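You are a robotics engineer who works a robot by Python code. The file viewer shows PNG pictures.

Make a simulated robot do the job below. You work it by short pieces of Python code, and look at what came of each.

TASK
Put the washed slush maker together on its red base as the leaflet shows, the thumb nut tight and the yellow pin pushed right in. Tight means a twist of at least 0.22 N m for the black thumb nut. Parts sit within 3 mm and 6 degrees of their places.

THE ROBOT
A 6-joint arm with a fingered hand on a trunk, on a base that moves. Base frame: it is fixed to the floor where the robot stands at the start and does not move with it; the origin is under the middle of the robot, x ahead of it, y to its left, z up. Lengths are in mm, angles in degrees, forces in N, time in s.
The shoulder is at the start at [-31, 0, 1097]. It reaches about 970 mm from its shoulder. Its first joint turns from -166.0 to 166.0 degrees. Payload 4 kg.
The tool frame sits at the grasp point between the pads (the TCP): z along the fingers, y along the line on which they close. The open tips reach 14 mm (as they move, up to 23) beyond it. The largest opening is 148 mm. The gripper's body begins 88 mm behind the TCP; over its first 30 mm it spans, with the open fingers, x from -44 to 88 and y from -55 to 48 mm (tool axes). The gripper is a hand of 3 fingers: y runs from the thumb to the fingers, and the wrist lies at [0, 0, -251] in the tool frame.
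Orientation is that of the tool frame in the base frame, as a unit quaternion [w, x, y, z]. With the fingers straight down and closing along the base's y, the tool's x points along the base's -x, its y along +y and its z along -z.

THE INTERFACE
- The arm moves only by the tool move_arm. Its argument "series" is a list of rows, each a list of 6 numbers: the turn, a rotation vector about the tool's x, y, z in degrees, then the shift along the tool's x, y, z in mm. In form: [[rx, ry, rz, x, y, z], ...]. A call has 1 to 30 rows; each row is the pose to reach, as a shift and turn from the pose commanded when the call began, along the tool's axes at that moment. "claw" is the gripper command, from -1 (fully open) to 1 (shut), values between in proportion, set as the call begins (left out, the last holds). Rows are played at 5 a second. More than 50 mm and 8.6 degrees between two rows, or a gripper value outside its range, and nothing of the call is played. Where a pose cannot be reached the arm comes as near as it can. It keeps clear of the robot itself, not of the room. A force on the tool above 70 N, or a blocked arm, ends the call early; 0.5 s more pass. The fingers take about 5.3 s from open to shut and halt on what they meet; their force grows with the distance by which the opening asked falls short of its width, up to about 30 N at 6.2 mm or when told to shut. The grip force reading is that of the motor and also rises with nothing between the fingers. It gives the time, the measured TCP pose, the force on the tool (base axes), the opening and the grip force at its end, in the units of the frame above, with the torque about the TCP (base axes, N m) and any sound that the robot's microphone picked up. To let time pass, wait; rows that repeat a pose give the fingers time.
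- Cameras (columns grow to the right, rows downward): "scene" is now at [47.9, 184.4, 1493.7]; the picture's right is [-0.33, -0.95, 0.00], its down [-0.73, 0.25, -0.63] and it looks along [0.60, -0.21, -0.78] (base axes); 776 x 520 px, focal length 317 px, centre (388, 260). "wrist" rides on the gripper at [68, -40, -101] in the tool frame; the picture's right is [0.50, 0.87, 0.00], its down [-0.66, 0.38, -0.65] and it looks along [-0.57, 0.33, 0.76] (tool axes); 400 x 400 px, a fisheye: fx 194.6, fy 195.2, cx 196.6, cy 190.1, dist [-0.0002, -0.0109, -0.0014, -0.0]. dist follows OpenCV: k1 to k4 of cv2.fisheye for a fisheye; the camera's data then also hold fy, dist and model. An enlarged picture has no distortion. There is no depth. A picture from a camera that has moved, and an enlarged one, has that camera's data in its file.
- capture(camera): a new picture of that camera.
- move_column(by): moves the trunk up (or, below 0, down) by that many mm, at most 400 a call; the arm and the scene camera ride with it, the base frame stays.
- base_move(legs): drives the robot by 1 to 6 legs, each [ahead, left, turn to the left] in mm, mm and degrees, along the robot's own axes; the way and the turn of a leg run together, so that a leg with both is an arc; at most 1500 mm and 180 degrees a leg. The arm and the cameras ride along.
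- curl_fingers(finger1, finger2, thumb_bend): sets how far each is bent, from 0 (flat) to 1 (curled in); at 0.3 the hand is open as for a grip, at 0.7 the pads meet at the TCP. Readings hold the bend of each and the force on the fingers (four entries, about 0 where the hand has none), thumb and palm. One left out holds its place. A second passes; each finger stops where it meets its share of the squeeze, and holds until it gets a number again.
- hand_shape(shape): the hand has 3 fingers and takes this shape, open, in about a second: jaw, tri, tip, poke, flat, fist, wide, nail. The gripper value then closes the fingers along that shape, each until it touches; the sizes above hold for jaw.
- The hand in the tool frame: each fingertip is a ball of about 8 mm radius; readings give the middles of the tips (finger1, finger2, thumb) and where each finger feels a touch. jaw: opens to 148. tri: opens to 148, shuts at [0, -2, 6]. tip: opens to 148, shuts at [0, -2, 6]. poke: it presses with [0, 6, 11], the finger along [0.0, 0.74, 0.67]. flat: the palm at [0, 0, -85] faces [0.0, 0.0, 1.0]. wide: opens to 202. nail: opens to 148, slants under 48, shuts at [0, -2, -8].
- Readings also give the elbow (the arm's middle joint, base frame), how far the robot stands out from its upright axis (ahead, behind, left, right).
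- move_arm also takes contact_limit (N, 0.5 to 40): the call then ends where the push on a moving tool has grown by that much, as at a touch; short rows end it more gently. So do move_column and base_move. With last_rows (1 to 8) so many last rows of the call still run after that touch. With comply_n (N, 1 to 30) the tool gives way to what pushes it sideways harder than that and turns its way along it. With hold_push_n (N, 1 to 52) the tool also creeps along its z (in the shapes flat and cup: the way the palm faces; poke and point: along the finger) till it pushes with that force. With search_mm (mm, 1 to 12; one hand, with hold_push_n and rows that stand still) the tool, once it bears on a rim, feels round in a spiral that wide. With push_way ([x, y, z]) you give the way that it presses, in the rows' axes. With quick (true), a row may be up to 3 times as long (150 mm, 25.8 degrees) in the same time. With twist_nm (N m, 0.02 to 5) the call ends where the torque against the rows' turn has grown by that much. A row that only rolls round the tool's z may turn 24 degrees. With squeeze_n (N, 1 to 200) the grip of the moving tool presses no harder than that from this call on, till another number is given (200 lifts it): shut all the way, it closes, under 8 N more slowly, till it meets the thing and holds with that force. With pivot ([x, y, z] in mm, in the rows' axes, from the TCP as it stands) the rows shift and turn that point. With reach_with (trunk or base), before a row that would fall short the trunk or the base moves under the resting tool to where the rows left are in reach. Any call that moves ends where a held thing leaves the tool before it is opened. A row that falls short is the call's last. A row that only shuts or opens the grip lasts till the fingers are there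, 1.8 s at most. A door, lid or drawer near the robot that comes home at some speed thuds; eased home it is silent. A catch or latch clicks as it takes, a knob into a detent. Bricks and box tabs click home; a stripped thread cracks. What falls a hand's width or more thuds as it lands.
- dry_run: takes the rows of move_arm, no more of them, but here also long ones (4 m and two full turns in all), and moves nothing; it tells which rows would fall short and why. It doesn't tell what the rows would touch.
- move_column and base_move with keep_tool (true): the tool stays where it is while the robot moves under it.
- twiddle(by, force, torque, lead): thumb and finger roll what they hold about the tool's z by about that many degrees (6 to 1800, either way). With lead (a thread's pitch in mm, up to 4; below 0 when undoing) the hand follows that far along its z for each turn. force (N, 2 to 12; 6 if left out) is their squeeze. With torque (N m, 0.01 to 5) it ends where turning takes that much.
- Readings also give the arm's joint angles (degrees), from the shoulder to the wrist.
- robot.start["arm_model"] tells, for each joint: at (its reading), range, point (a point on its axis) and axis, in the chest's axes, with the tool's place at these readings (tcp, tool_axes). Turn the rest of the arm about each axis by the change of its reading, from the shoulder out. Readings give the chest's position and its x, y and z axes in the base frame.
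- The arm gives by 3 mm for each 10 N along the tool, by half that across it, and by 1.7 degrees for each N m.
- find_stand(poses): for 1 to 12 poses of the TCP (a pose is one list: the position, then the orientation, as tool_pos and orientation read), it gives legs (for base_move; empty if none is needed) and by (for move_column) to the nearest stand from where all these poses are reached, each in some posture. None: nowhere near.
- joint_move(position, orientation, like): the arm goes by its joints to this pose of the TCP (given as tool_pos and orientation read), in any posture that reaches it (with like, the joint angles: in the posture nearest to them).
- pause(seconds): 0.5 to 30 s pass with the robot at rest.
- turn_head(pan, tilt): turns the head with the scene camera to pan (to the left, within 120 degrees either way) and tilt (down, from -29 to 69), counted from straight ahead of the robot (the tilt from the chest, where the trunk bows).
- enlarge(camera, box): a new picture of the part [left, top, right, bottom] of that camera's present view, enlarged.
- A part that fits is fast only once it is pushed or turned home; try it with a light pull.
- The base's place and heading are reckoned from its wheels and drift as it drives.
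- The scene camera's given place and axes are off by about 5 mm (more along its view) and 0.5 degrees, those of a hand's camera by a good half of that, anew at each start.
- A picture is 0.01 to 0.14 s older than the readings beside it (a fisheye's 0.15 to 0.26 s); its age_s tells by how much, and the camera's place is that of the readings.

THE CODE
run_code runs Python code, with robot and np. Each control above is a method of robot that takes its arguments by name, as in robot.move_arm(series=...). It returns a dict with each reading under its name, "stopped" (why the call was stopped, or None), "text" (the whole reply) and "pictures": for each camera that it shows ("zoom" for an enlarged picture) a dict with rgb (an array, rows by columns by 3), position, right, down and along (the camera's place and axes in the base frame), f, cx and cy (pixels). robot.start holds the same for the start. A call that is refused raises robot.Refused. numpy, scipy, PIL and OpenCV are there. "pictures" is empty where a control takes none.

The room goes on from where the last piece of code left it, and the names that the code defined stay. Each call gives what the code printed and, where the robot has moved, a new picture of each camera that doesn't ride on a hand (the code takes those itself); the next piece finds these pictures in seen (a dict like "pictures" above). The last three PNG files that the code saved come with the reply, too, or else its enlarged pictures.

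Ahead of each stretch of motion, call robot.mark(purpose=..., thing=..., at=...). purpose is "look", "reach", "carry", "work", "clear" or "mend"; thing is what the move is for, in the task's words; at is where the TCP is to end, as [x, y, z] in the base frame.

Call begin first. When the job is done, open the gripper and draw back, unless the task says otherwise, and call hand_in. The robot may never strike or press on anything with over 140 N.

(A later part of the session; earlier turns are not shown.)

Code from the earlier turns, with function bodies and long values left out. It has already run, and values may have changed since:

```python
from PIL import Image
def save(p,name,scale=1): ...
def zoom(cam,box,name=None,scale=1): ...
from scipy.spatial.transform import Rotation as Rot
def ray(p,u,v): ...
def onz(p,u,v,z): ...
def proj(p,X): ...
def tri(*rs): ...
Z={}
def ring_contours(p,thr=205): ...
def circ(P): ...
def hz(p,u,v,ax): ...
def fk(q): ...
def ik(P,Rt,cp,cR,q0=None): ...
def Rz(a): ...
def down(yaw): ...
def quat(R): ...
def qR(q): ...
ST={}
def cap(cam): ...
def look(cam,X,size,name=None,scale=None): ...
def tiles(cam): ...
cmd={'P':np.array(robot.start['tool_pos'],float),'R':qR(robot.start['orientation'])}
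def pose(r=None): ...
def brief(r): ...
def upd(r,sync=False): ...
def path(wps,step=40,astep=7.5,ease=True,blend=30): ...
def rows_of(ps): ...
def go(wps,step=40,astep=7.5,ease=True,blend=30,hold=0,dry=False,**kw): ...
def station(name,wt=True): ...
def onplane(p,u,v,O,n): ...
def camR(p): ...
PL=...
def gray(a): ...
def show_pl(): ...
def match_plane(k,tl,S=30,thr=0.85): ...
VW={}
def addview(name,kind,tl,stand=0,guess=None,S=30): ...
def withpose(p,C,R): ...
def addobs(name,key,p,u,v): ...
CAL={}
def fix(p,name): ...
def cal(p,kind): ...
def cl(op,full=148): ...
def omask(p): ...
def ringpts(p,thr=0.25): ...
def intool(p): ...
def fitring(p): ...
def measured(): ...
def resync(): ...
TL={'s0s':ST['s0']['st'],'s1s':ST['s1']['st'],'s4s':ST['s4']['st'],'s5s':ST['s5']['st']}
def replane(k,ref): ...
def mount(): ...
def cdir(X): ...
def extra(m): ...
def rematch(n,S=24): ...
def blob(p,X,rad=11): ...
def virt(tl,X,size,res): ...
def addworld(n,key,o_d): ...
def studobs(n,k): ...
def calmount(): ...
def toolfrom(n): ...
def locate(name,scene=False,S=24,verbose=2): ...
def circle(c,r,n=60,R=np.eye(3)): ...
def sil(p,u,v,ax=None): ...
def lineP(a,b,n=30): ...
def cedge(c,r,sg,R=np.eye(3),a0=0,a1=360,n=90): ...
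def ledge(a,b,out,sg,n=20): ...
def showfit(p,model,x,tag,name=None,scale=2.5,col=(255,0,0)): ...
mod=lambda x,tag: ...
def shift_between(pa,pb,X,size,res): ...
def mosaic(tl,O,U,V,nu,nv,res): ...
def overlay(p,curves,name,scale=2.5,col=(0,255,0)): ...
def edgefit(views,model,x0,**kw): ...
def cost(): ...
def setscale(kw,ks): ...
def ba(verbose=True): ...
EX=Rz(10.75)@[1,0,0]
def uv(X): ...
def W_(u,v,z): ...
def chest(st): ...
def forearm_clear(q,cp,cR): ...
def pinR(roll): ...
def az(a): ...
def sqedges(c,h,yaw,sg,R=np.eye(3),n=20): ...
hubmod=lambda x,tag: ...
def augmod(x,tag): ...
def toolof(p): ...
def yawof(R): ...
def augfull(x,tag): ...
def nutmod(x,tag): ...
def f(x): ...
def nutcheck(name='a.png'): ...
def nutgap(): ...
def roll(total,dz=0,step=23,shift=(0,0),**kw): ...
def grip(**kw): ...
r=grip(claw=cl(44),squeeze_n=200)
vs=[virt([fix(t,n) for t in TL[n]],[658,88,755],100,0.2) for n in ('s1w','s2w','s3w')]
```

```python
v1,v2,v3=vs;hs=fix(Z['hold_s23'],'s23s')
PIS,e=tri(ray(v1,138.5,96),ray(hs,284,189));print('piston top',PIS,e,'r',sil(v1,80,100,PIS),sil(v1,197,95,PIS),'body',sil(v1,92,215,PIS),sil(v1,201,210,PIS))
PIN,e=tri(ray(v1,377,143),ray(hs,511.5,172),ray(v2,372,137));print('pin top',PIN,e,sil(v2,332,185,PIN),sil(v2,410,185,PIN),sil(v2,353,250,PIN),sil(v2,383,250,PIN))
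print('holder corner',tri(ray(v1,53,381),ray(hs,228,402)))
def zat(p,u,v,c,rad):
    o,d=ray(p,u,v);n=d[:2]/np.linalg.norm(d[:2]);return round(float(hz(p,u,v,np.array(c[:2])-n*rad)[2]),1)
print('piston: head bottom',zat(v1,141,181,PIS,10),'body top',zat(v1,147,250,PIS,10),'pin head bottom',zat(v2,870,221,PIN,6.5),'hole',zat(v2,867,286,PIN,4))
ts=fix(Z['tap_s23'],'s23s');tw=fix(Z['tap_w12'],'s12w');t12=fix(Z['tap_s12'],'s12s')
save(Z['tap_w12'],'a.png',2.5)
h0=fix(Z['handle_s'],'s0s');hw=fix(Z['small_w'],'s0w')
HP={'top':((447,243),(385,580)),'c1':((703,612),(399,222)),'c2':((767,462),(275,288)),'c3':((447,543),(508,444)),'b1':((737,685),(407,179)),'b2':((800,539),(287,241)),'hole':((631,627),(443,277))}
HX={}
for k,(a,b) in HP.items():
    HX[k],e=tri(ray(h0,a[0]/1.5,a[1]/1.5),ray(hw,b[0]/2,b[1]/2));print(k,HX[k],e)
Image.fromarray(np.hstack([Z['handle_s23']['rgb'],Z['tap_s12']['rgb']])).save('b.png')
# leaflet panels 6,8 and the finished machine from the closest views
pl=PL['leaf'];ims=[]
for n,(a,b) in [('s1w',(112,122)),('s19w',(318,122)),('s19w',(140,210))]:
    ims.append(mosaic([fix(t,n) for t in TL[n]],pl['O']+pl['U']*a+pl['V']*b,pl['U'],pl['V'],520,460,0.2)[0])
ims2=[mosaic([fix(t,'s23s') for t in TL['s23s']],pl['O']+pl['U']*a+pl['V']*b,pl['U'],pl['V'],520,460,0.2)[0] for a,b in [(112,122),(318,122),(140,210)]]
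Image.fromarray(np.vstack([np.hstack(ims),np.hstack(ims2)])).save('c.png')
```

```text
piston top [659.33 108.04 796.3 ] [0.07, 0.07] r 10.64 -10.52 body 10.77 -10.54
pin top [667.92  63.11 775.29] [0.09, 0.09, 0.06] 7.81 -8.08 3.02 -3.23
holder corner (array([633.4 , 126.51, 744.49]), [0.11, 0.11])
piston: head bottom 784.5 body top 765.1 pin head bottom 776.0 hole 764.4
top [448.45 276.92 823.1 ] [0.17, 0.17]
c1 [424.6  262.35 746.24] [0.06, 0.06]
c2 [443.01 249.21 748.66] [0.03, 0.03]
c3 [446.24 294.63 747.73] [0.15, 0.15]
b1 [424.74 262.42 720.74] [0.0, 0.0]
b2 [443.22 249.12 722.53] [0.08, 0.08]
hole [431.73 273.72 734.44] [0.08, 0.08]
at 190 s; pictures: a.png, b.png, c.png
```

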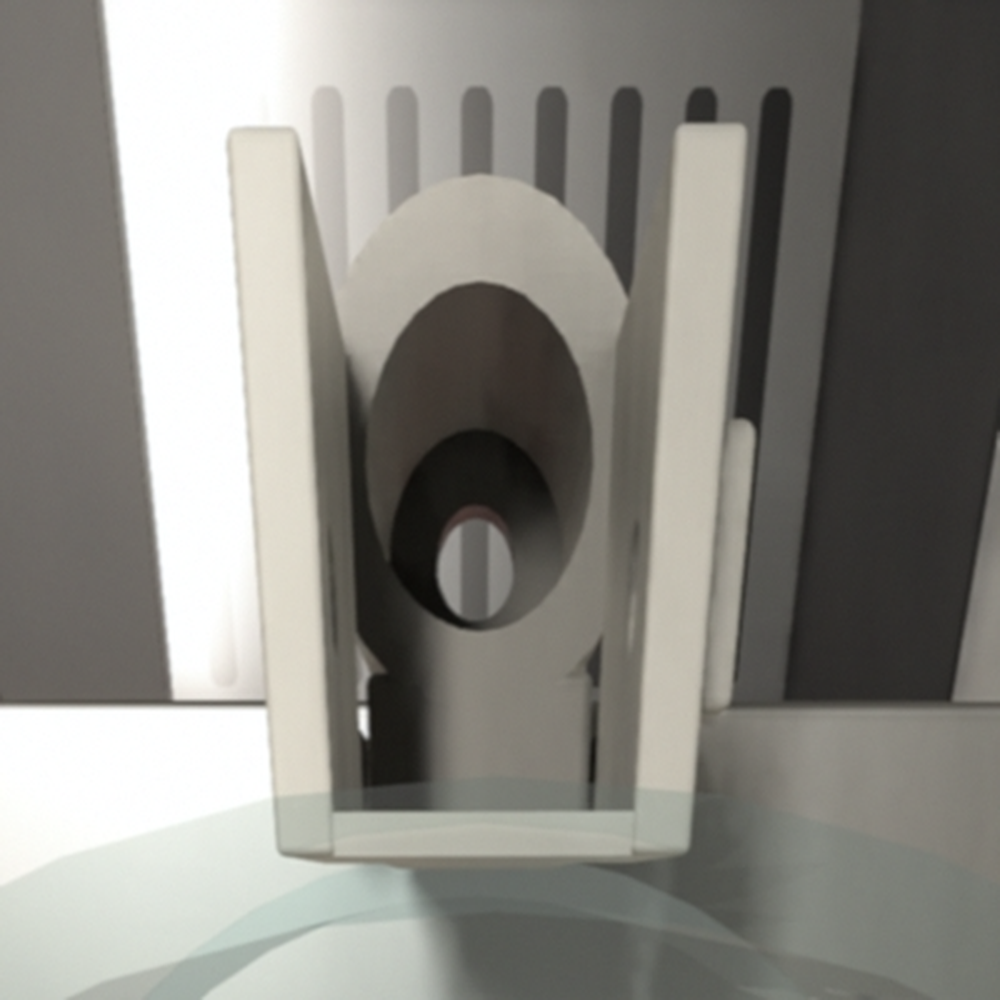

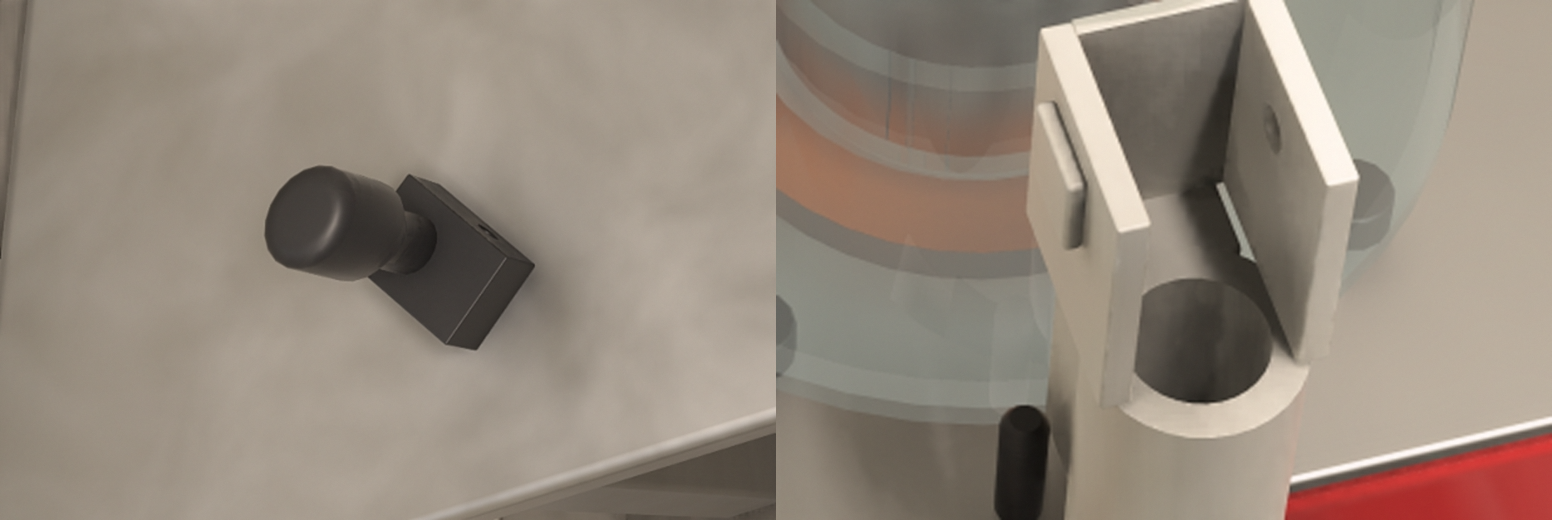

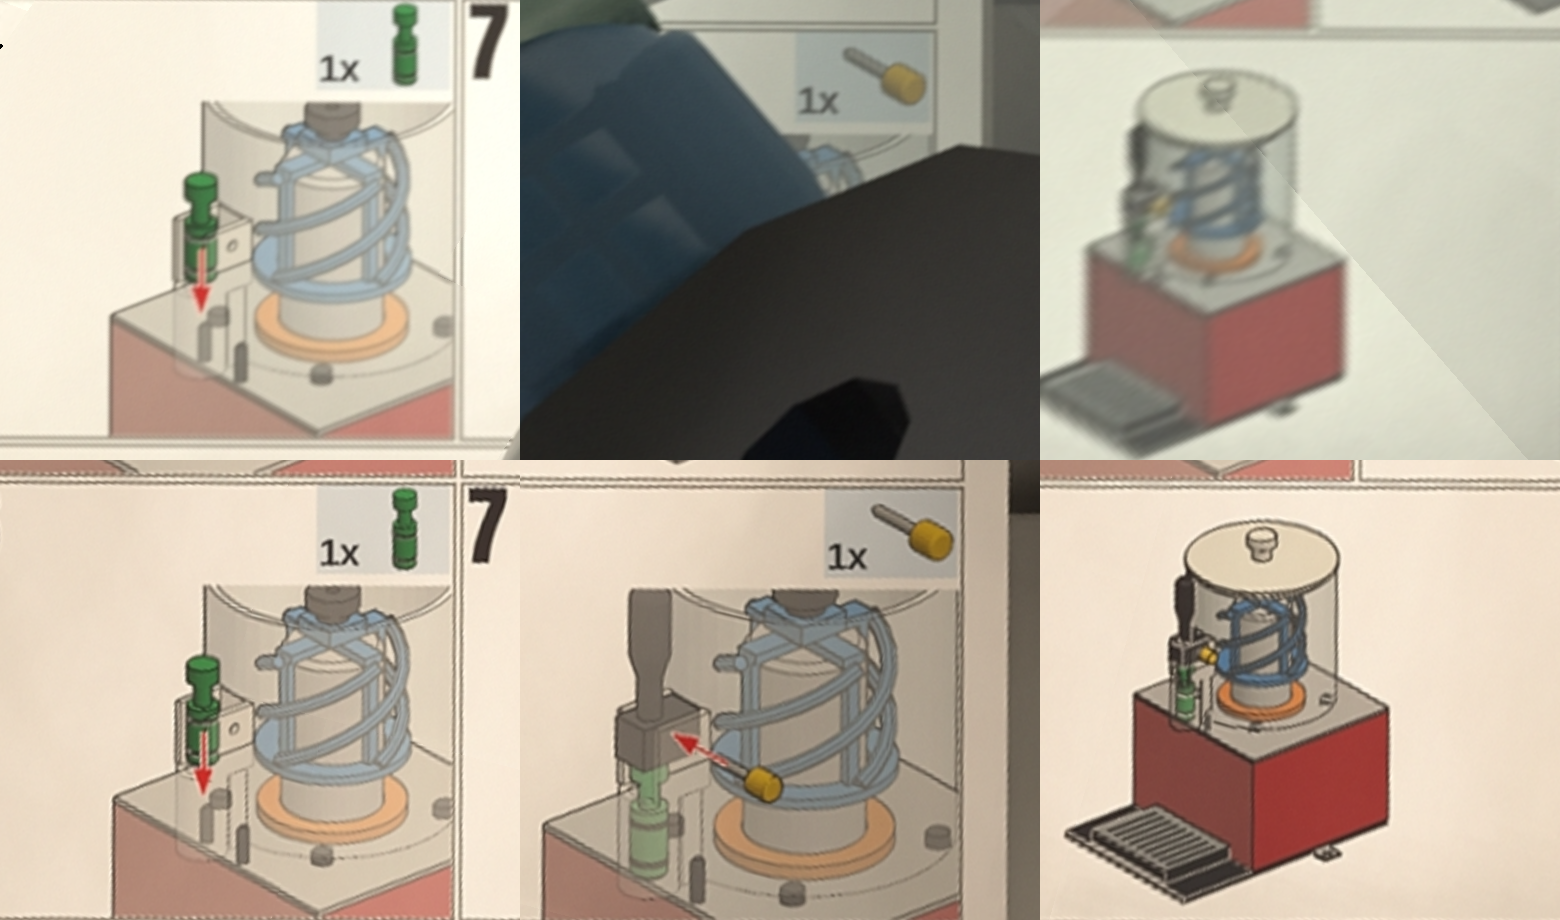

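```python
TP={'FLo':((747,123),(1119-776,231),(1138-776,245)),'FRo':((228,128),(1358-776,180),(1351-776,190)),'FLi':((677,124),(1149-776,225),(1166-776,238)),'FRi':((297,127),(1329-776,186),(1323-776,196)),'BLo':((690,853),(1042-776,28),(1063-776,42)),'boreF':((481,282),None,None),'hole':(None,(1272-776,126),(1268.5-776,126))}
TX={}
for k,(a,b,c) in TP.items():
    rs=([ray(tw,a[0]/2.5,a[1]/2.5)] if a else [])+([ray(t12,*b),ray(ts,*c)] if b else [])
    if len(rs)>1: TX[k],e=tri(*rs);print(k,uv(TX[k]),e)
bm=lambda x,tag:[cedge(x[:3],x[3],1,np.eye(3),*tag)]
xb=edgefit([(tw,(0,360)),(t12,(150,400)),(ts,(150,400))],bm,np.r_[W_(-110,0,938),11.5],ranges=(14,6,3,2));print('bore',uv(xb[:3]),xb[3]);BORE=xb[:3]
print('bore floor',[(z,circ(np.array([onz(tw,u/2.5,v/2.5,z) for u,v in [(391,545),(475,429),(560,545),(420,460),(530,460)]]))) for z in (880,885)])
wt_=intool(ST['s1']['wrist']);wt_['model']='fisheye'
def capRZ(u,v,which,off):
    e=np.array([0,-1,0.]) if which=='t' else np.array([.866,.5,0]);n=np.array([1.,0,0]) if which=='t' else np.array([.5,-.866,0])
    X=onplane(wt_,u/2.5,v/2.5,n*off,n);return np.array([X@e,X[2]])
FD=[(82,'t',(166,446),(191,332)),(82,'f',(832,448),(800,335)),(65.6,'t',(142,450),(235,353)),(38.2,'t',(194,446),(326,389)),(38.2,'f',(791,447),(689,368)),(31.9,'t',(216,447),(350,397)),(31.1,'f',(768,450),(664,377)),(25.6,'t',(233,450),(368,405)),(25,'f',(749,452),(644,385))]
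for rt,wh,a,b in FD: print(rt,wh,'PIP',capRZ(*a,wh,8.5),'DIP',capRZ(*b,wh,8))
```

```text
FLo [-119.15   16.87  984.9 ] [0.06, 0.13, 0.14]
FRo [-118.86  -18.45  984.52] [0.03, 0.16, 0.17]
FLi [-119.09   12.27  984.66] [0.1, 0.16, 0.09]
FRi [-118.88  -13.86  984.76] [0.13, 0.22, 0.18]
BLo [-82.42  17.1  984.88] [0.33, 0.25, 0.26]
hole [-100.61  -12.68  974.92] [0.02, 0.02]
fit [ 644.04 -136.88  938.9    11.06] n 203 med px 0.25
bore [-111.09   -0.75  938.9 ] 11.0633950969484
bore floor [(880, array([ 642.95, -137.1 ,   11.13,    0.04])), (885, array([ 643.57, -137.01,   10.91,    0.04]))]
82 t PIP [ 66.39 -48.54] DIP [ 78.88 -17.03]
82 f PIP [ 66.44 -48.72] DIP [ 78.16 -16.59]
65.6 t PIP [ 69.51 -51.41] DIP [ 67.35 -17.63]
38.2 t PIP [ 62.22 -46.04] DIP [ 46.22 -16.4 ]
38.2 f PIP [ 60.28 -44.79] DIP [ 52.17 -11.57]
31.9 t PIP [ 58.83 -44.24] DIP [ 40.85 -15.55]
31.1 f PIP [ 56.43 -43.29] DIP [ 46.23 -10.91]
25.6 t PIP [ 55.99 -43.31] DIP [ 36.63 -15.57]
25 f PIP [ 53.3  -41.94] DIP [ 41.4  -10.64]
at 190 s; pictures: none, as the robot has not moved
```

```python
resync();RP=down(-79.25)
robot.mark(purpose='reach',thing='green piston',at=[PIS[0],PIS[1],797])
w=[([752,-115,1100],RP),([680,60,1085],RP),([PIS[0],PIS[1],940],RP),([PIS[0],PIS[1],822],RP)]
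r=go(w,step=36,claw=cl(34),hold=2,blend=28)
P,R=locate('s24',scene=True)
Z['pis_w24']=look('wrist',PIS-[0,0,20],75);Z['pin_w24']=look('wrist',PIN-[0,0,12],45)
p=fix(Z['pis_w24'],'s24w')
pm=lambda x,tag:[cedge(x[:3],x[3],0)]
xp=edgefit([(p,0),(v1,0),(hs,0)],pm,np.r_[PIS,10.6],ranges=(8,4,2));print(xp[:3]-P)
overlay(p,[circle(xp[:3],xp[3]),circle(xp[:3]-[0,0,52],xp[3])],'a.png',2.5,(255,0,0))
Z['tap_s24']=look('scene',W_(-105,0,955),110);p=look('scene',W_(-20,0,960),280,'b.png')
```

```text
resync [0.19 1.36 1.44] [-0.   -0.02 -0.58]
stopped: None | time: 194.3 | tool_pos: [660.8, 107.8, 822.0] | force: [-0.1, -0.1, 0.1] | torque: [0.02, 0.02, 0.01] | opening: 33.1 | grip_force: 0.1 | finger forces: [0.1, 0.1, 0.1, 0.0, 0.0, 0.1] | fingertips: [[22.0, 12.1, 6.1], [-21.1, 13.3, 6.3], [-0.3, -25.0, 5.5]] | joint angles: [-31.7, 44.4, 0.0, 114.7, -6.7, 17.7, 42.7] | chest position: [332.1, -227.1, 1169.9]
   > mean force: [-0.09, 0.66, -0.48]
   > joints allow a turn about the tool's z of: [130.0, -210.0]
   err [ 1.47 -0.24  0.  ] [-0.02  0.16 -0.04]
s24w {'leaf': 31, 'front': 0, 'grill': 0}
s24s {'leaf': 60, 'front': 7, 'grill': 0}
[False, False, False, False]
[False, False, False, False]
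wrist [-1.25 -1.27  0.43 -0.31  0.05 -0.04] [-0.4  -0.22 -0.26 -0.06 -0.07] scene [-0.02 -1.81  0.46 -0.44 -0.28  0.29] stands [-4.37  2.4  -0.08 -0.29  0.26 -0.03] tip [ 753.12 -115.31 1031.03]
s24w [-0.02 -0.41 -0.43  0.03 -0.02  0.06] 31 med 0.41
s24s [-0.04  0.04  0.03 -0.   -0.01 -0.  ] 67 med 0.14
tool by vision [660.59 107.41 821.47] -cmd [ 1.26 -0.62 -0.53] [0.08 0.15 0.05]
fit [659.19 108.25 796.78  10.56] n 242 med px 0.3
[ -1.4    0.84 -24.69]
at 194 s; pictures: scene, a.png, b.png
```

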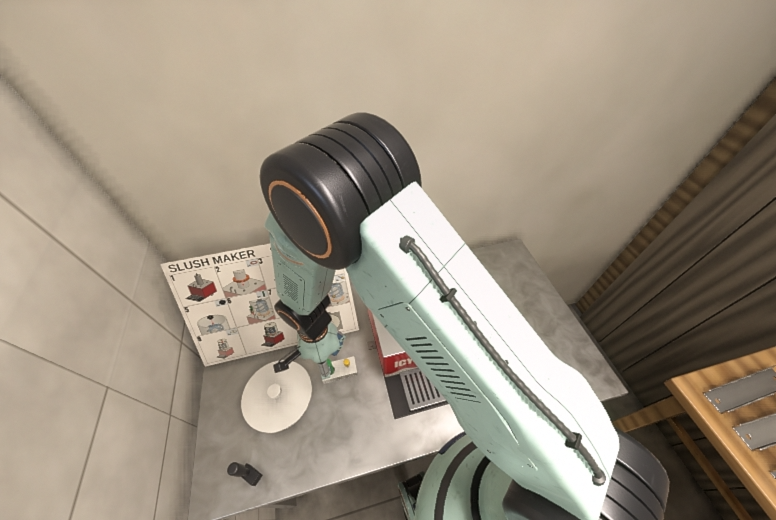

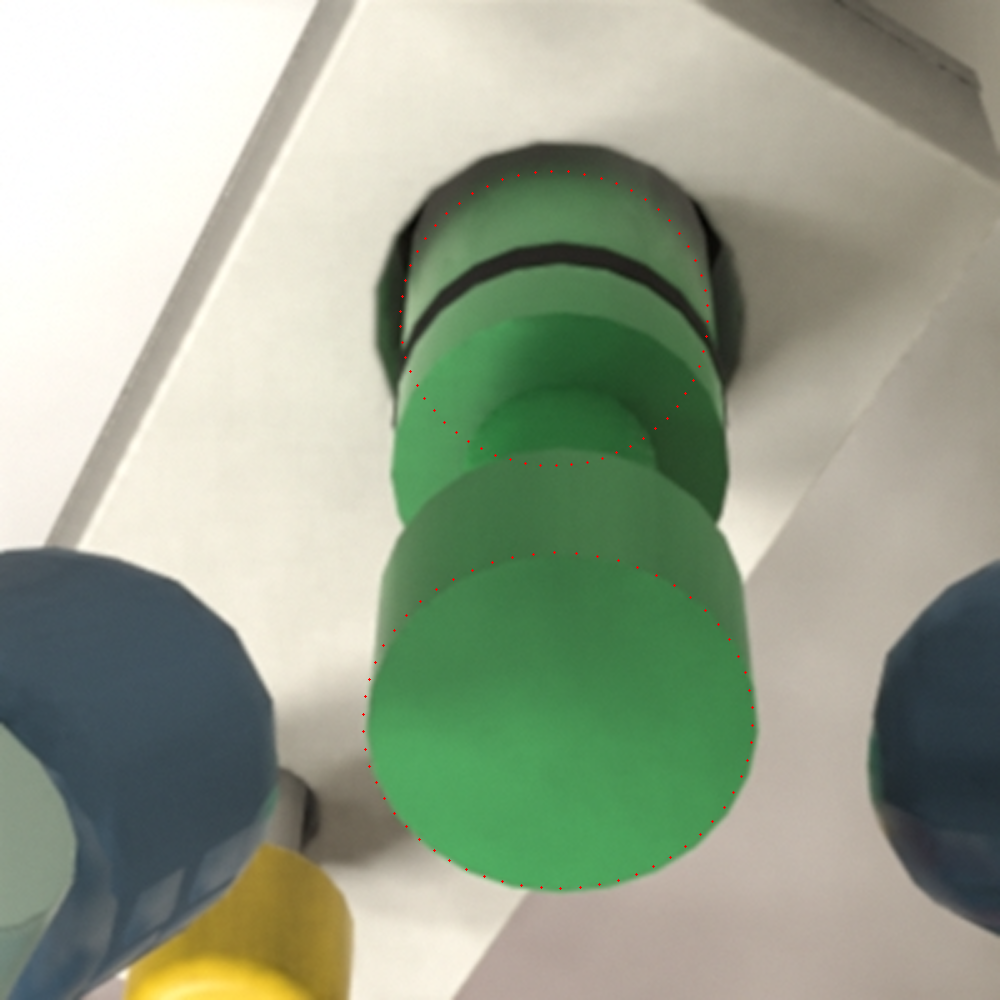

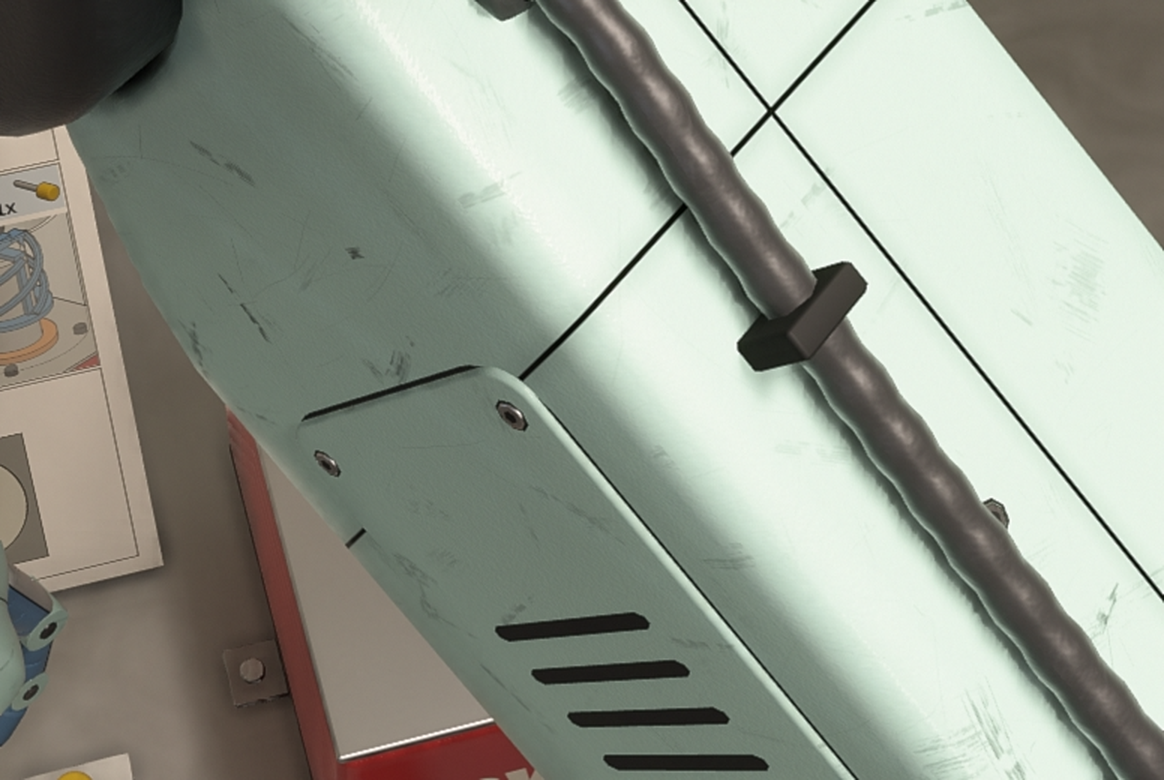

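```python
PIS=xp[:3]
P0=cmd['P']+np.r_[(PIS-P)[:2],0];P0[2]=798
r=go([(P0,RP)],step=8,claw=cl(30))
r=go([(P0,RP)],claw=1,squeeze_n=4)
if r['grip_force']<3: r=upd(robot.pause(seconds=0.5));brief(r)
PB=[160,105,238,205]
if r['grip_force']>3:
    robot.mark(purpose='carry',thing='green piston',at=[BORE[0],BORE[1],1000])
    r=go([(P0+[0,0,40],RP)],step=8)
Z['pis_h0']=zoom('wrist',PB,'a.png',2.5);cap('scene');p=look('scene',P0,110,'b.png')
```

```text
stopped: None | time: 195.8 | tool_pos: [659.8, 107.8, 796.5] | force: [-0.5, -0.3, -1.0] | torque: [0.02, 0.02, 0.06] | opening: 30.0 | grip_force: 0.0 | finger forces: [0.0, 0.0, 0.0, 0.0, 0.0, 0.1] | fingertips: [[18.4, 10.8, 6.8], [-19.7, 11.3, 4.6], [-0.2, -23.0, 6.0]] | joint angles: [-31.7, 48.0, 0.0, 113.6, -7.8, 15.1, 43.9] | chest position: [332.1, -227.1, 1169.9]
   > joints allow a turn about the tool's z of: [130.0, -220.0]
   err [ 1.86 -1.07 -1.5 ] [-0.02  0.16 -0.04]
stopped: None | time: 197.1 | tool_pos: [659.8, 107.9, 796.5] | force: [-1.1, -0.1, -0.1] | torque: [0.0, 0.0, -0.01] | opening: 17.3 | grip_force: 2.9 | finger forces: [3.0, 2.4, 0.1, 0.1, 2.9, 0.0] | fingertips: [[14.4, 8.0, 6.1], [-15.2, 8.4, 5.5], [-0.8, -15.8, 6.8]] | joint angles: [-31.7, 48.0, 0.0, 113.6, -7.8, 15.1, 43.9] | chest position: [332.1, -227.1, 1169.9]
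   > mean force: [-0.2, 0.02, 0.08]
   > touch: [[8.9, 4.7, 6.1], [-9.9, 5.2, 6.6], [-0.7, -10.9, 5.2]]
   > joints allow a turn about the tool's z of: [130.0, -220.0]
   err [ 1.86 -0.97 -1.5 ] [-0.02  0.16 -0.04]
stopped: None | time: 197.6 | tool_pos: [659.8, 107.9, 796.5] | force: [0.2, -0.2, 0.6] | torque: [0.03, 0.03, 0.0] | opening: 17.5 | grip_force: 3.2 | finger forces: [3.3, 2.6, 0.0, 0.1, 3.1, 0.0] | fingertips: [[14.4, 8.0, 6.1], [-15.2, 8.4, 5.5], [-0.8, -15.8, 6.8]] | joint angles: [-31.7, 48.0, 0.0, 113.6, -7.8, 15.1, 43.9] | chest position: [332.1, -227.1, 1169.9]
   > mean force: [0.1, -0.02, 0.05]
   > touch: [[9.5, 4.9, 5.9], [-10.0, 4.5, 4.7], [-0.7, -10.1, 6.2]]
stopped: None | time: 199.4 | tool_pos: [659.1, 108.8, 839.2] | force: [0.2, 0.3, -1.0] | torque: [-0.01, 0.0, 0.02] | opening: 18.1 | grip_force: 3.8 | finger forces: [3.1, 2.9, 0.0, 0.0, 3.4, 0.1] | fingertips: [[14.4, 8.0, 6.1], [-15.2, 8.4, 5.5], [-0.8, -15.8, 6.8]] | joint angles: [-31.9, 42.1, 0.0, 115.5, -6.2, 19.1, 42.4] | chest position: [332.1, -227.1, 1169.9]
   > touch: [[9.4, 4.7, 6.0], [-9.9, 5.0, 4.9], [-1.7, -10.5, 6.0]]
   > joints allow a turn about the tool's z of: [130.0, -210.0]
   err [ 1.16 -0.07  1.2 ] [ 0.15  0.18 -0.04]
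at 199 s; pictures: scene, a.png, b.png
```

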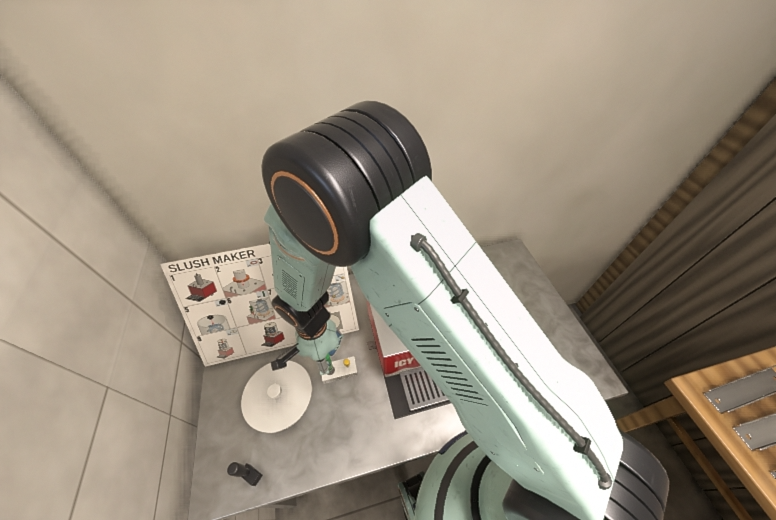

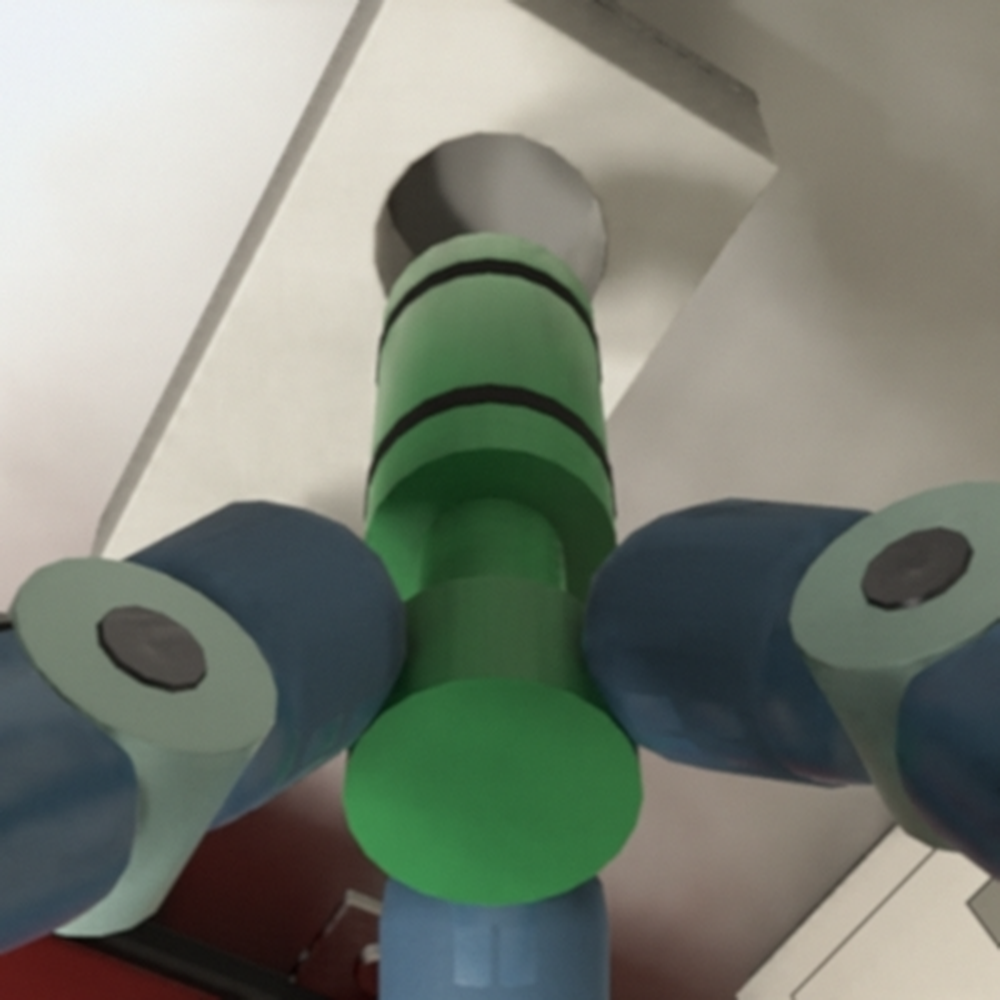

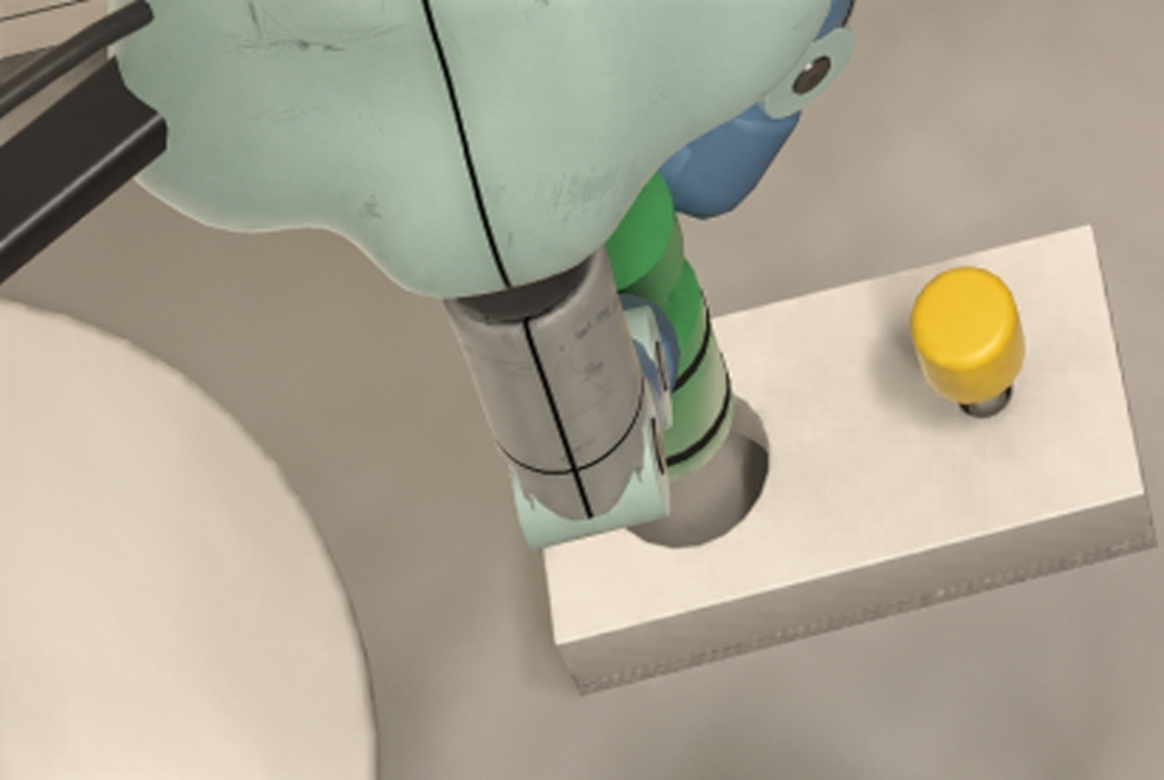

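```python
def silh(p,a,b,rad,n=14,sg=0):
    a=np.array(a);b=np.array(b);ax=(b-a)/np.linalg.norm(b-a);d=p['position']-a;d=d-(d@ax)*ax;L=np.linalg.norm(d);d/=L;s=np.cross(ax,d);c=rad/L
    return [ledge(a+rad*m,b+rad*m,m,sg,n) for m in (c*d+np.sqrt(1-c*c)*s,c*d-np.sqrt(1-c*c)*s)]
def pismod(x,p,lv=None):
    lv=LV if lv is None else lv
    Rr=Rot.from_rotvec(np.radians([x[3],x[4],0])).as_matrix();c=np.array(x[:3]);dn=-Rr[:,2];d=p['position']-c;a=np.degrees(np.arctan2(d[1],d[0]))
    return [cedge(c,10.56,0,Rr),cedge(c+dn*lv[0],10.56,0,Rr,a-70,a+70,30),cedge(c+dn*lv[1],10.7,-1,Rr,a-60,a+60,30),cedge(c+dn*lv[2],10.7,1,Rr,a-60,a+60,30)]+silh(p,c+dn*lv[0],c+dn*lv[3],10.56)
p=fix(Z['pis_w24'],'s24w');xv=edgefit([(p,0)],pm,np.r_[PIS,10.56],ranges=(4,2),prior=[3,3,3,.001])
LV=[xv[2]-zat(p,560/2.5,v/2.5,xv,rr) for v,rr in ((313,10.56),(265,10.6),(243,10.7))]+[50];print(LV)
print(edgefit([(p,p)],pismod,np.r_[xv[:3],0,0],ranges=(3,2),verbose=False))
p=cal(Z['pis_h0'],'wrist');P,R=toolof(p);LV[3]=66
xq=edgefit([(p,p)],pismod,np.r_[P,0,0],ranges=(8,4,2));showfit(p,pismod,xq,p,'a.png',2)
Rr=Rot.from_rotvec(np.radians([xq[3],xq[4],0])).as_matrix()
pis_t=R.T@(xq[:3]-P);pis_ax=R.T@(-Rr[:,2]);print('top in tool',pis_t,'axis',np.round(pis_ax,4).tolist(),'length to lower edge',xq[2]-zat(p,488/2.5,233/2.5,xq[:3]-70*Rr[:,2],10.56))
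```

```text
fit [659.43 108.3  796.91  10.56] n 88 med px 0.23
[np.float64(29.91195728712262), np.float64(37.01195728712264), np.float64(40.111957287122664), 50]
[659.45 108.29 796.88   0.04  -0.14]
fit [659.98 106.2  839.53   0.94   0.85] n 203 med px 0.23
top in tool [-1.1   0.28 -1.53] axis [0.019, -0.0083, 0.9998] length to lower edge 70.23382956292016
at 199 s; pictures: a.png
```

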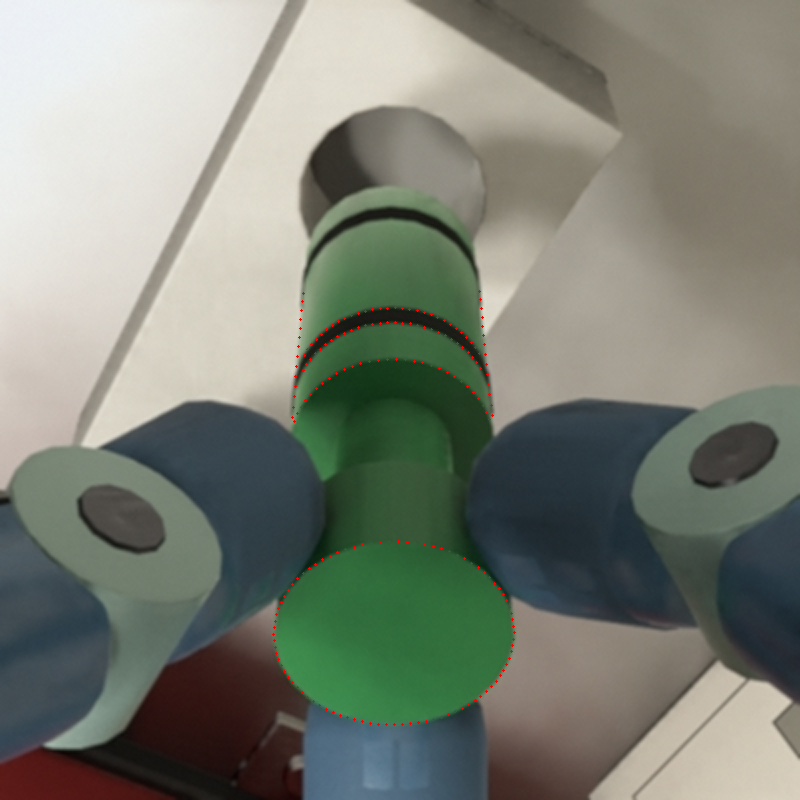

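```python
def align(R,ax_t,want):
    a=R@ax_t;c=np.cross(a,want);return Rot.from_rotvec(c/np.linalg.norm(c)*np.arcsin(np.linalg.norm(c))).as_matrix()@R
RQ=align(RP,pis_ax,np.array([0,0,-1.]));bot_t=pis_t+pis_ax*73
PQ=BORE-RQ@bot_t;print(PQ)
resync()
w=[([650,90,1010],RP),(W_(-128,70,1085),RQ),(np.r_[PQ[:2]-EX[:2]*3,1085],RQ),(np.r_[PQ[:2]-EX[:2]*1,1062],RQ)]
r=go(w,step=30,blend=15)
r=go([(PQ+[0,0,6],RQ)],step=5,contact_limit=2.5,ease=False)
r=upd(robot.pause(seconds=0.5))
P,R=locate('s25',scene=True);AX=CAL['X']['tip']
p=fix(zoom('wrist',PB),'s25w');ps=fix(look('scene',BORE+[0,0,25],110),'s25s');Z['p25']=(p,ps)
xq=edgefit([(p,p)],pismod,np.r_[P+R@pis_t,0,0],ranges=(6,4,2));Rr=Rot.from_rotvec(np.radians([xq[3],xq[4],0])).as_matrix();B=xq[:3]-73*Rr[:,2];print('bottom - bore',B-BORE)
def forkmod(x,tag):
    c=np.array(x[:3]);a=az(x[3]);b=az(x[3]+90);out=[]
    for s in (1,-1):
        out+=[ledge(c-7.9*a+s*17.65*b,c+28.7*a+s*17.65*b,s*b,0),ledge(c-7.9*a+s*13.1*b,c+25*a+s*13.1*b,-s*b,-1),ledge(c-7.9*a+s*13.1*b,c-7.9*a+s*17.65*b,-a,0,5)]
    return out+[ledge(c+25.7*a-13*b,c+25.7*a+13*b,-a,-1)]
xf=np.r_[BORE[:2],984.8,10.9]
cv_=[e[0] for e in forkmod(xf,0)]+[circle(BORE,11.06),circle(BORE,16)]
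Image.fromarray(np.hstack([overlay(p,cv_,None,2,(255,0,0)),np.pad(overlay(ps,cv_,None,1,(255,0,0)),((0,280),(0,0),(0,0)))])).save('a.png')
```

```text
[ 643.57 -135.88 1010.35]
resync [ 1.36 -0.86  0.6 ] [0.05 0.18 0.02]
stopped: None | time: 203.4 | tool_pos: [641.1, -136.6, 1061.1] | force: [-0.5, 0.1, -0.4] | torque: [0.01, 0.0, 0.0] | opening: 18.1 | grip_force: 4.3 | finger forces: [3.9, 3.7, 0.0, 0.0, 3.7, 0.1] | fingertips: [[14.4, 8.0, 6.1], [-15.2, 8.4, 5.2], [-0.8, -15.8, 6.8]] | joint angles: [-2.5, -5.2, 0.0, 139.3, -2.5, 41.2, 9.0] | chest position: [332.1, -227.1, 1169.9]
   > touch: [[8.3, 6.1, 5.7], [-10.4, 5.4, 4.9], [-1.0, -10.5, 6.0]]
   > joints allow a turn about the tool's z of: [160.0, -180.0]
   err [-1.49 -0.54 -0.9 ] [-0.31 -0.35  0.05]
stopped: None | time: 205.7 | tool_pos: [642.0, -137.4, 1016.9] | force: [0.4, -0.5, 0.1] | torque: [0.01, -0.03, 0.01] | opening: 17.9 | grip_force: 4.5 | finger forces: [3.7, 3.1, 0.0, 0.0, 3.9, 0.0] | fingertips: [[14.4, 8.0, 6.1], [-15.2, 8.4, 5.2], [-0.8, -15.8, 6.8]] | joint angles: [-2.4, 1.1, 0.0, 142.2, -3.1, 32.1, 9.6] | chest position: [332.3, -227.0, 1169.9]
   > touch: [[9.2, 4.2, 6.0], [-9.2, 4.8, 5.3], [-0.5, -10.7, 6.3]]
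   > joints allow a turn about the tool's z of: [160.0, -180.0]
   err [-1.57 -1.52  0.55] [-0.31 -0.35  0.05]
s25w {'leaf': 27, 'front': 0, 'grill': 0}
s25s {'leaf': 109, 'front': 24, 'grill': 18}
[False, False, False, False]
[False, False, False, False]
wrist [-1.25 -1.32  0.38 -0.31  0.04 -0.05] [-0.39 -0.24 -0.18 -0.12 -0.08] scene [ 0.02 -1.81  0.28 -0.44 -0.28  0.28] stands [-4.4   2.33 -0.08 -0.29  0.24 -0.03] tip [ 753.06 -115.37 1031.13]
s25w [ 0.09  0.35 -1.13  0.    0.08 -0.02] 27 med 0.36
s25s [-0.03  0.   -0.06  0.   -0.01  0.  ] 151 med 0.15
tool by vision [ 642.8  -136.58 1016.62] -cmd [-0.77 -0.7   0.27] [-0.22 -0.26  0.05]
fit [ 643.04 -137.56 1017.89   -1.15   -2.09] n 192 med px 0.22
bottom - bore [ 1.66 -2.14  6.06]
at 206 s; pictures: scene, a.png
```

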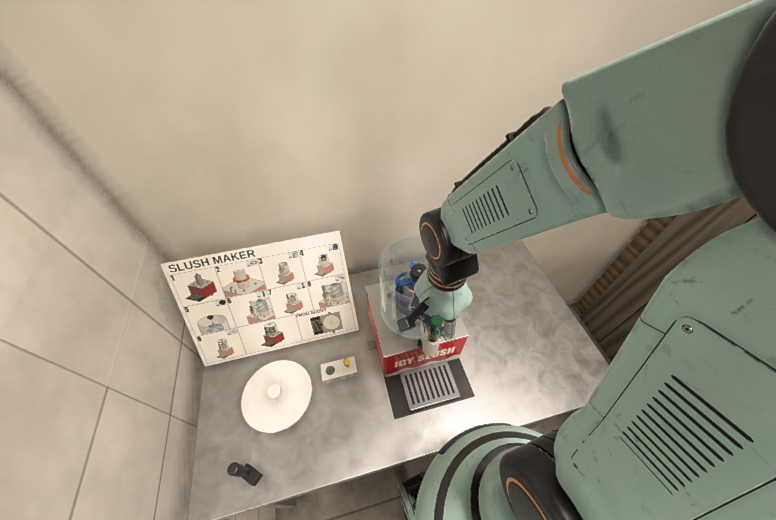

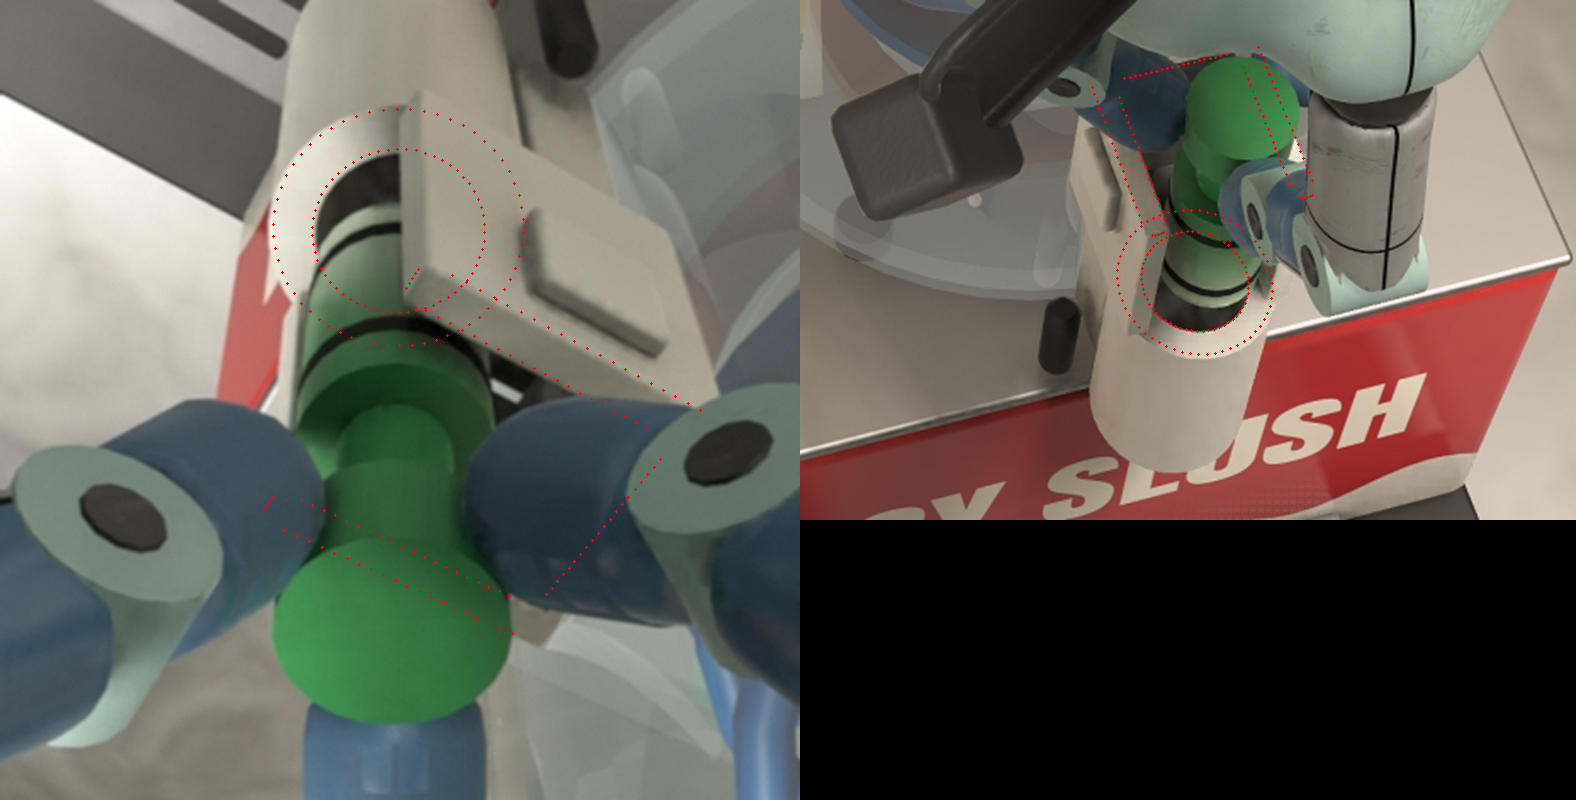

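```python
def azto(p,c): d=p['position']-np.array(c);return np.degrees(np.arctan2(d[1],d[0]))
def tapmod(x,tag):
    c=np.array(x[:3]);f=forkmod(np.r_[c+[0,0,45.9],10.9],0)
    if tag=='w': return [cedge(c,11.06,1,np.eye(3),135,215,30),cedge(c,16,0,np.eye(3),140,210,20),f[1],f[2]]
    return [cedge(c,11.06,1,np.eye(3),130,225,30),cedge(c,16,-1,np.eye(3),130,225,30)]
xt=edgefit([(p,'w'),(ps,'s')],tapmod,BORE,ranges=(6,3,2),prior=[2,2,.5]);print(xt-BORE)
def pismod2(x,p):
    Rr=Rot.from_rotvec(np.radians([x[3],x[4],0])).as_matrix();c=np.array(x[:3]);dn=-Rr[:,2];a=azto(p,c);w=p['f']<2000
    lo,hi=(a+3,a+70) if w else (a-60,a+55)
    out=[cedge(c,10.56,0,Rr),cedge(c+dn*61,10.7,-1,Rr,lo,hi,30),cedge(c+dn*64,10.7,1,Rr,lo,hi,30),cedge(c+dn*x[5],10.56,-1,Rr,lo,hi,30)]
    if w: out+=[cedge(c+dn*30,10.56,0,Rr,a-60,a+60,30),cedge(c+dn*37,10.7,-1,Rr,a-40,a+60,30),cedge(c+dn*40,10.7,1,Rr,a,a+60,20)]
    return out
xq=edgefit([(p,p),(ps,ps)],pismod2,np.r_[xq[:5],70],ranges=(4,3,2));Rr=Rot.from_rotvec(np.radians([xq[3],xq[4],0])).as_matrix();B=xq[:3]-72*Rr[:,2];print('bottom - bore',B-xt,'top',xq[:3]-xt)
Image.fromarray(np.hstack([overlay(p,[e[0] for e in tapmod(xt,'w')+pismod2(xq,p)],None,2,(255,0,0)),overlay(ps,[e[0] for e in tapmod(xt,'s')+pismod2(xq,ps)],None,2,(255,0,0))[:800,400:1200]])).save('a.png')
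```

```text
fit [ 642.98 -136.37  941.38] n 73 med px 0.25
[-1.06  0.51  2.48]
fit [ 643.07 -137.58 1017.87   -1.15   -1.99   70.62] n 316 med px 0.26
bottom - bore [ 2.59 -2.66  4.54] top [ 0.1  -1.21 76.48]
at 206 s; pictures: a.png
```

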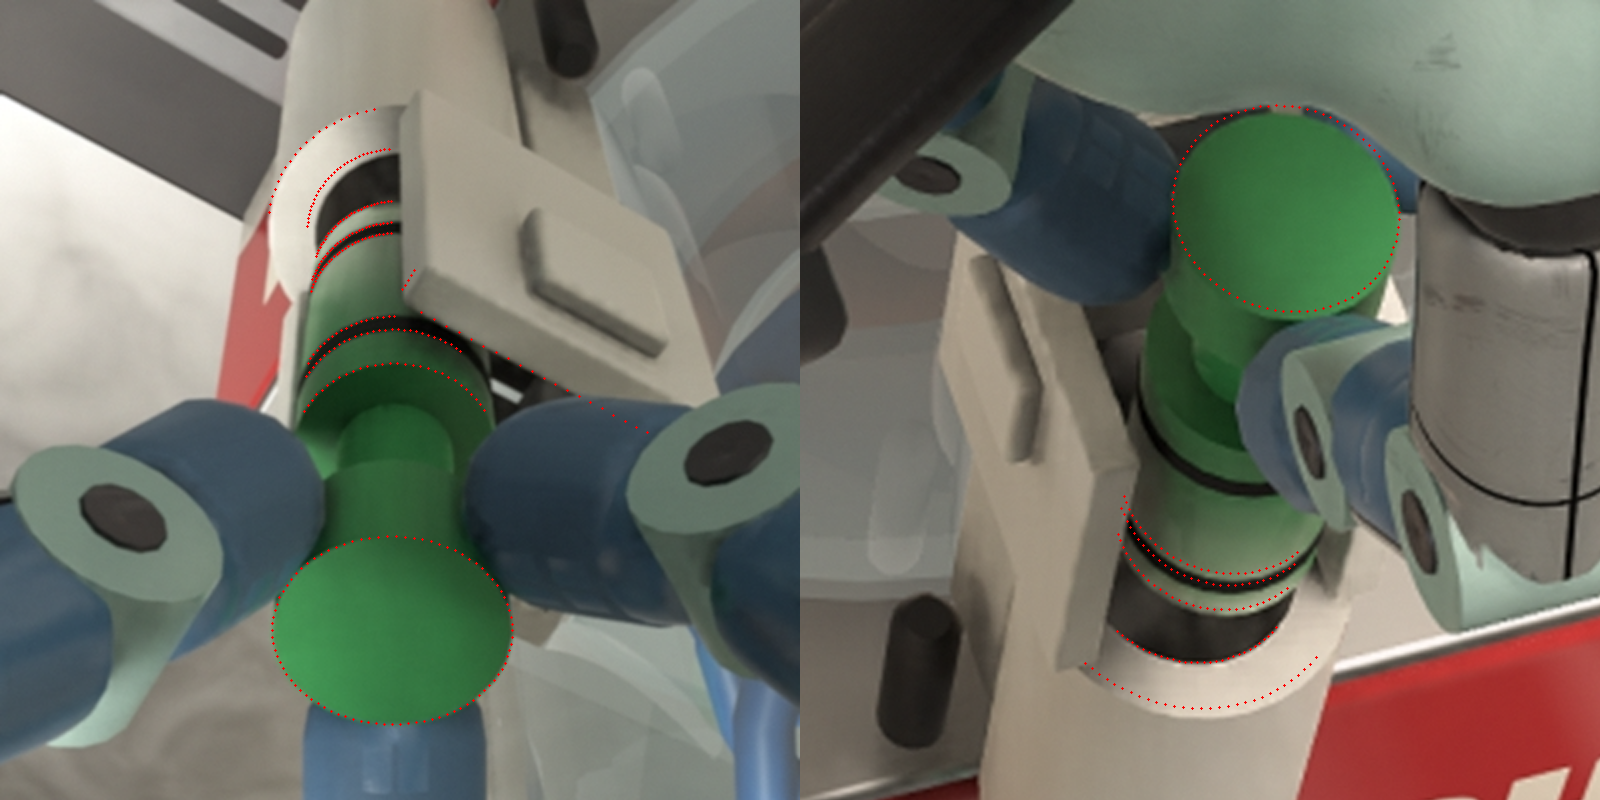

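```python
def pisoff(p,ps,x0):
    out=[];ims=[]
    xw=edgefit([(p,p)],pismod2,x0,ranges=(8,4,3,2),prior=[3,3,3,3,3,.01],verbose=False)
    xs=edgefit([(ps,ps)],pismod2,xw-[.6,0,0,0,0,0],ranges=(4,3,2),prior=[3,3,.001,3,3,.001],verbose=False)
    for q,x,rg in ((p,xw,(135,205)),(ps,xs,(130,225))):
        m=lambda y,t:[cedge([y[0],y[1],BORE[2]],11.06,1,np.eye(3),*rg,40),cedge([y[0],y[1],BORE[2]],y[2],0,np.eye(3),rg[0],rg[1]+20,40)]
        b=edgefit([(q,0)],m,np.r_[BORE[:2],16.7],ranges=(6,3,2),prior=[2,2,1],verbose=False)
        Rr=Rot.from_rotvec(np.radians([x[3],x[4],0])).as_matrix();B=x[:3]-72*Rr[:,2]
        print('bore',b[:2]-BORE[:2],round(b[2],2),'bottom-bore',B-np.r_[b[:2],BORE[2]],'tilt',x[3:5]);out.append((B-np.r_[b[:2],BORE[2]],x[3:5],B))
        ims.append(overlay(q,[e[0] for e in m(b,0)+pismod2(x,q)],None,2,(255,0,0)))
    Image.fromarray(np.hstack([ims[0],ims[1][100:900,400:1200]])).save('a.png')
    return xw,[np.mean([o[i] for o in out],0) for i in range(3)]
xq,(dB,tl_,B)=pisoff(p,ps,xq)
```

```text
bore [ 0.74 -0.19] 17.15 bottom-bore [ 0.81 -1.99  6.97] tilt [-1.16 -1.97]
bore [0.   0.11] 17.06 bottom-bore [ 0.77 -2.09  6.97] tilt [-1.13 -2.  ]
at 206 s; pictures: a.png
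```

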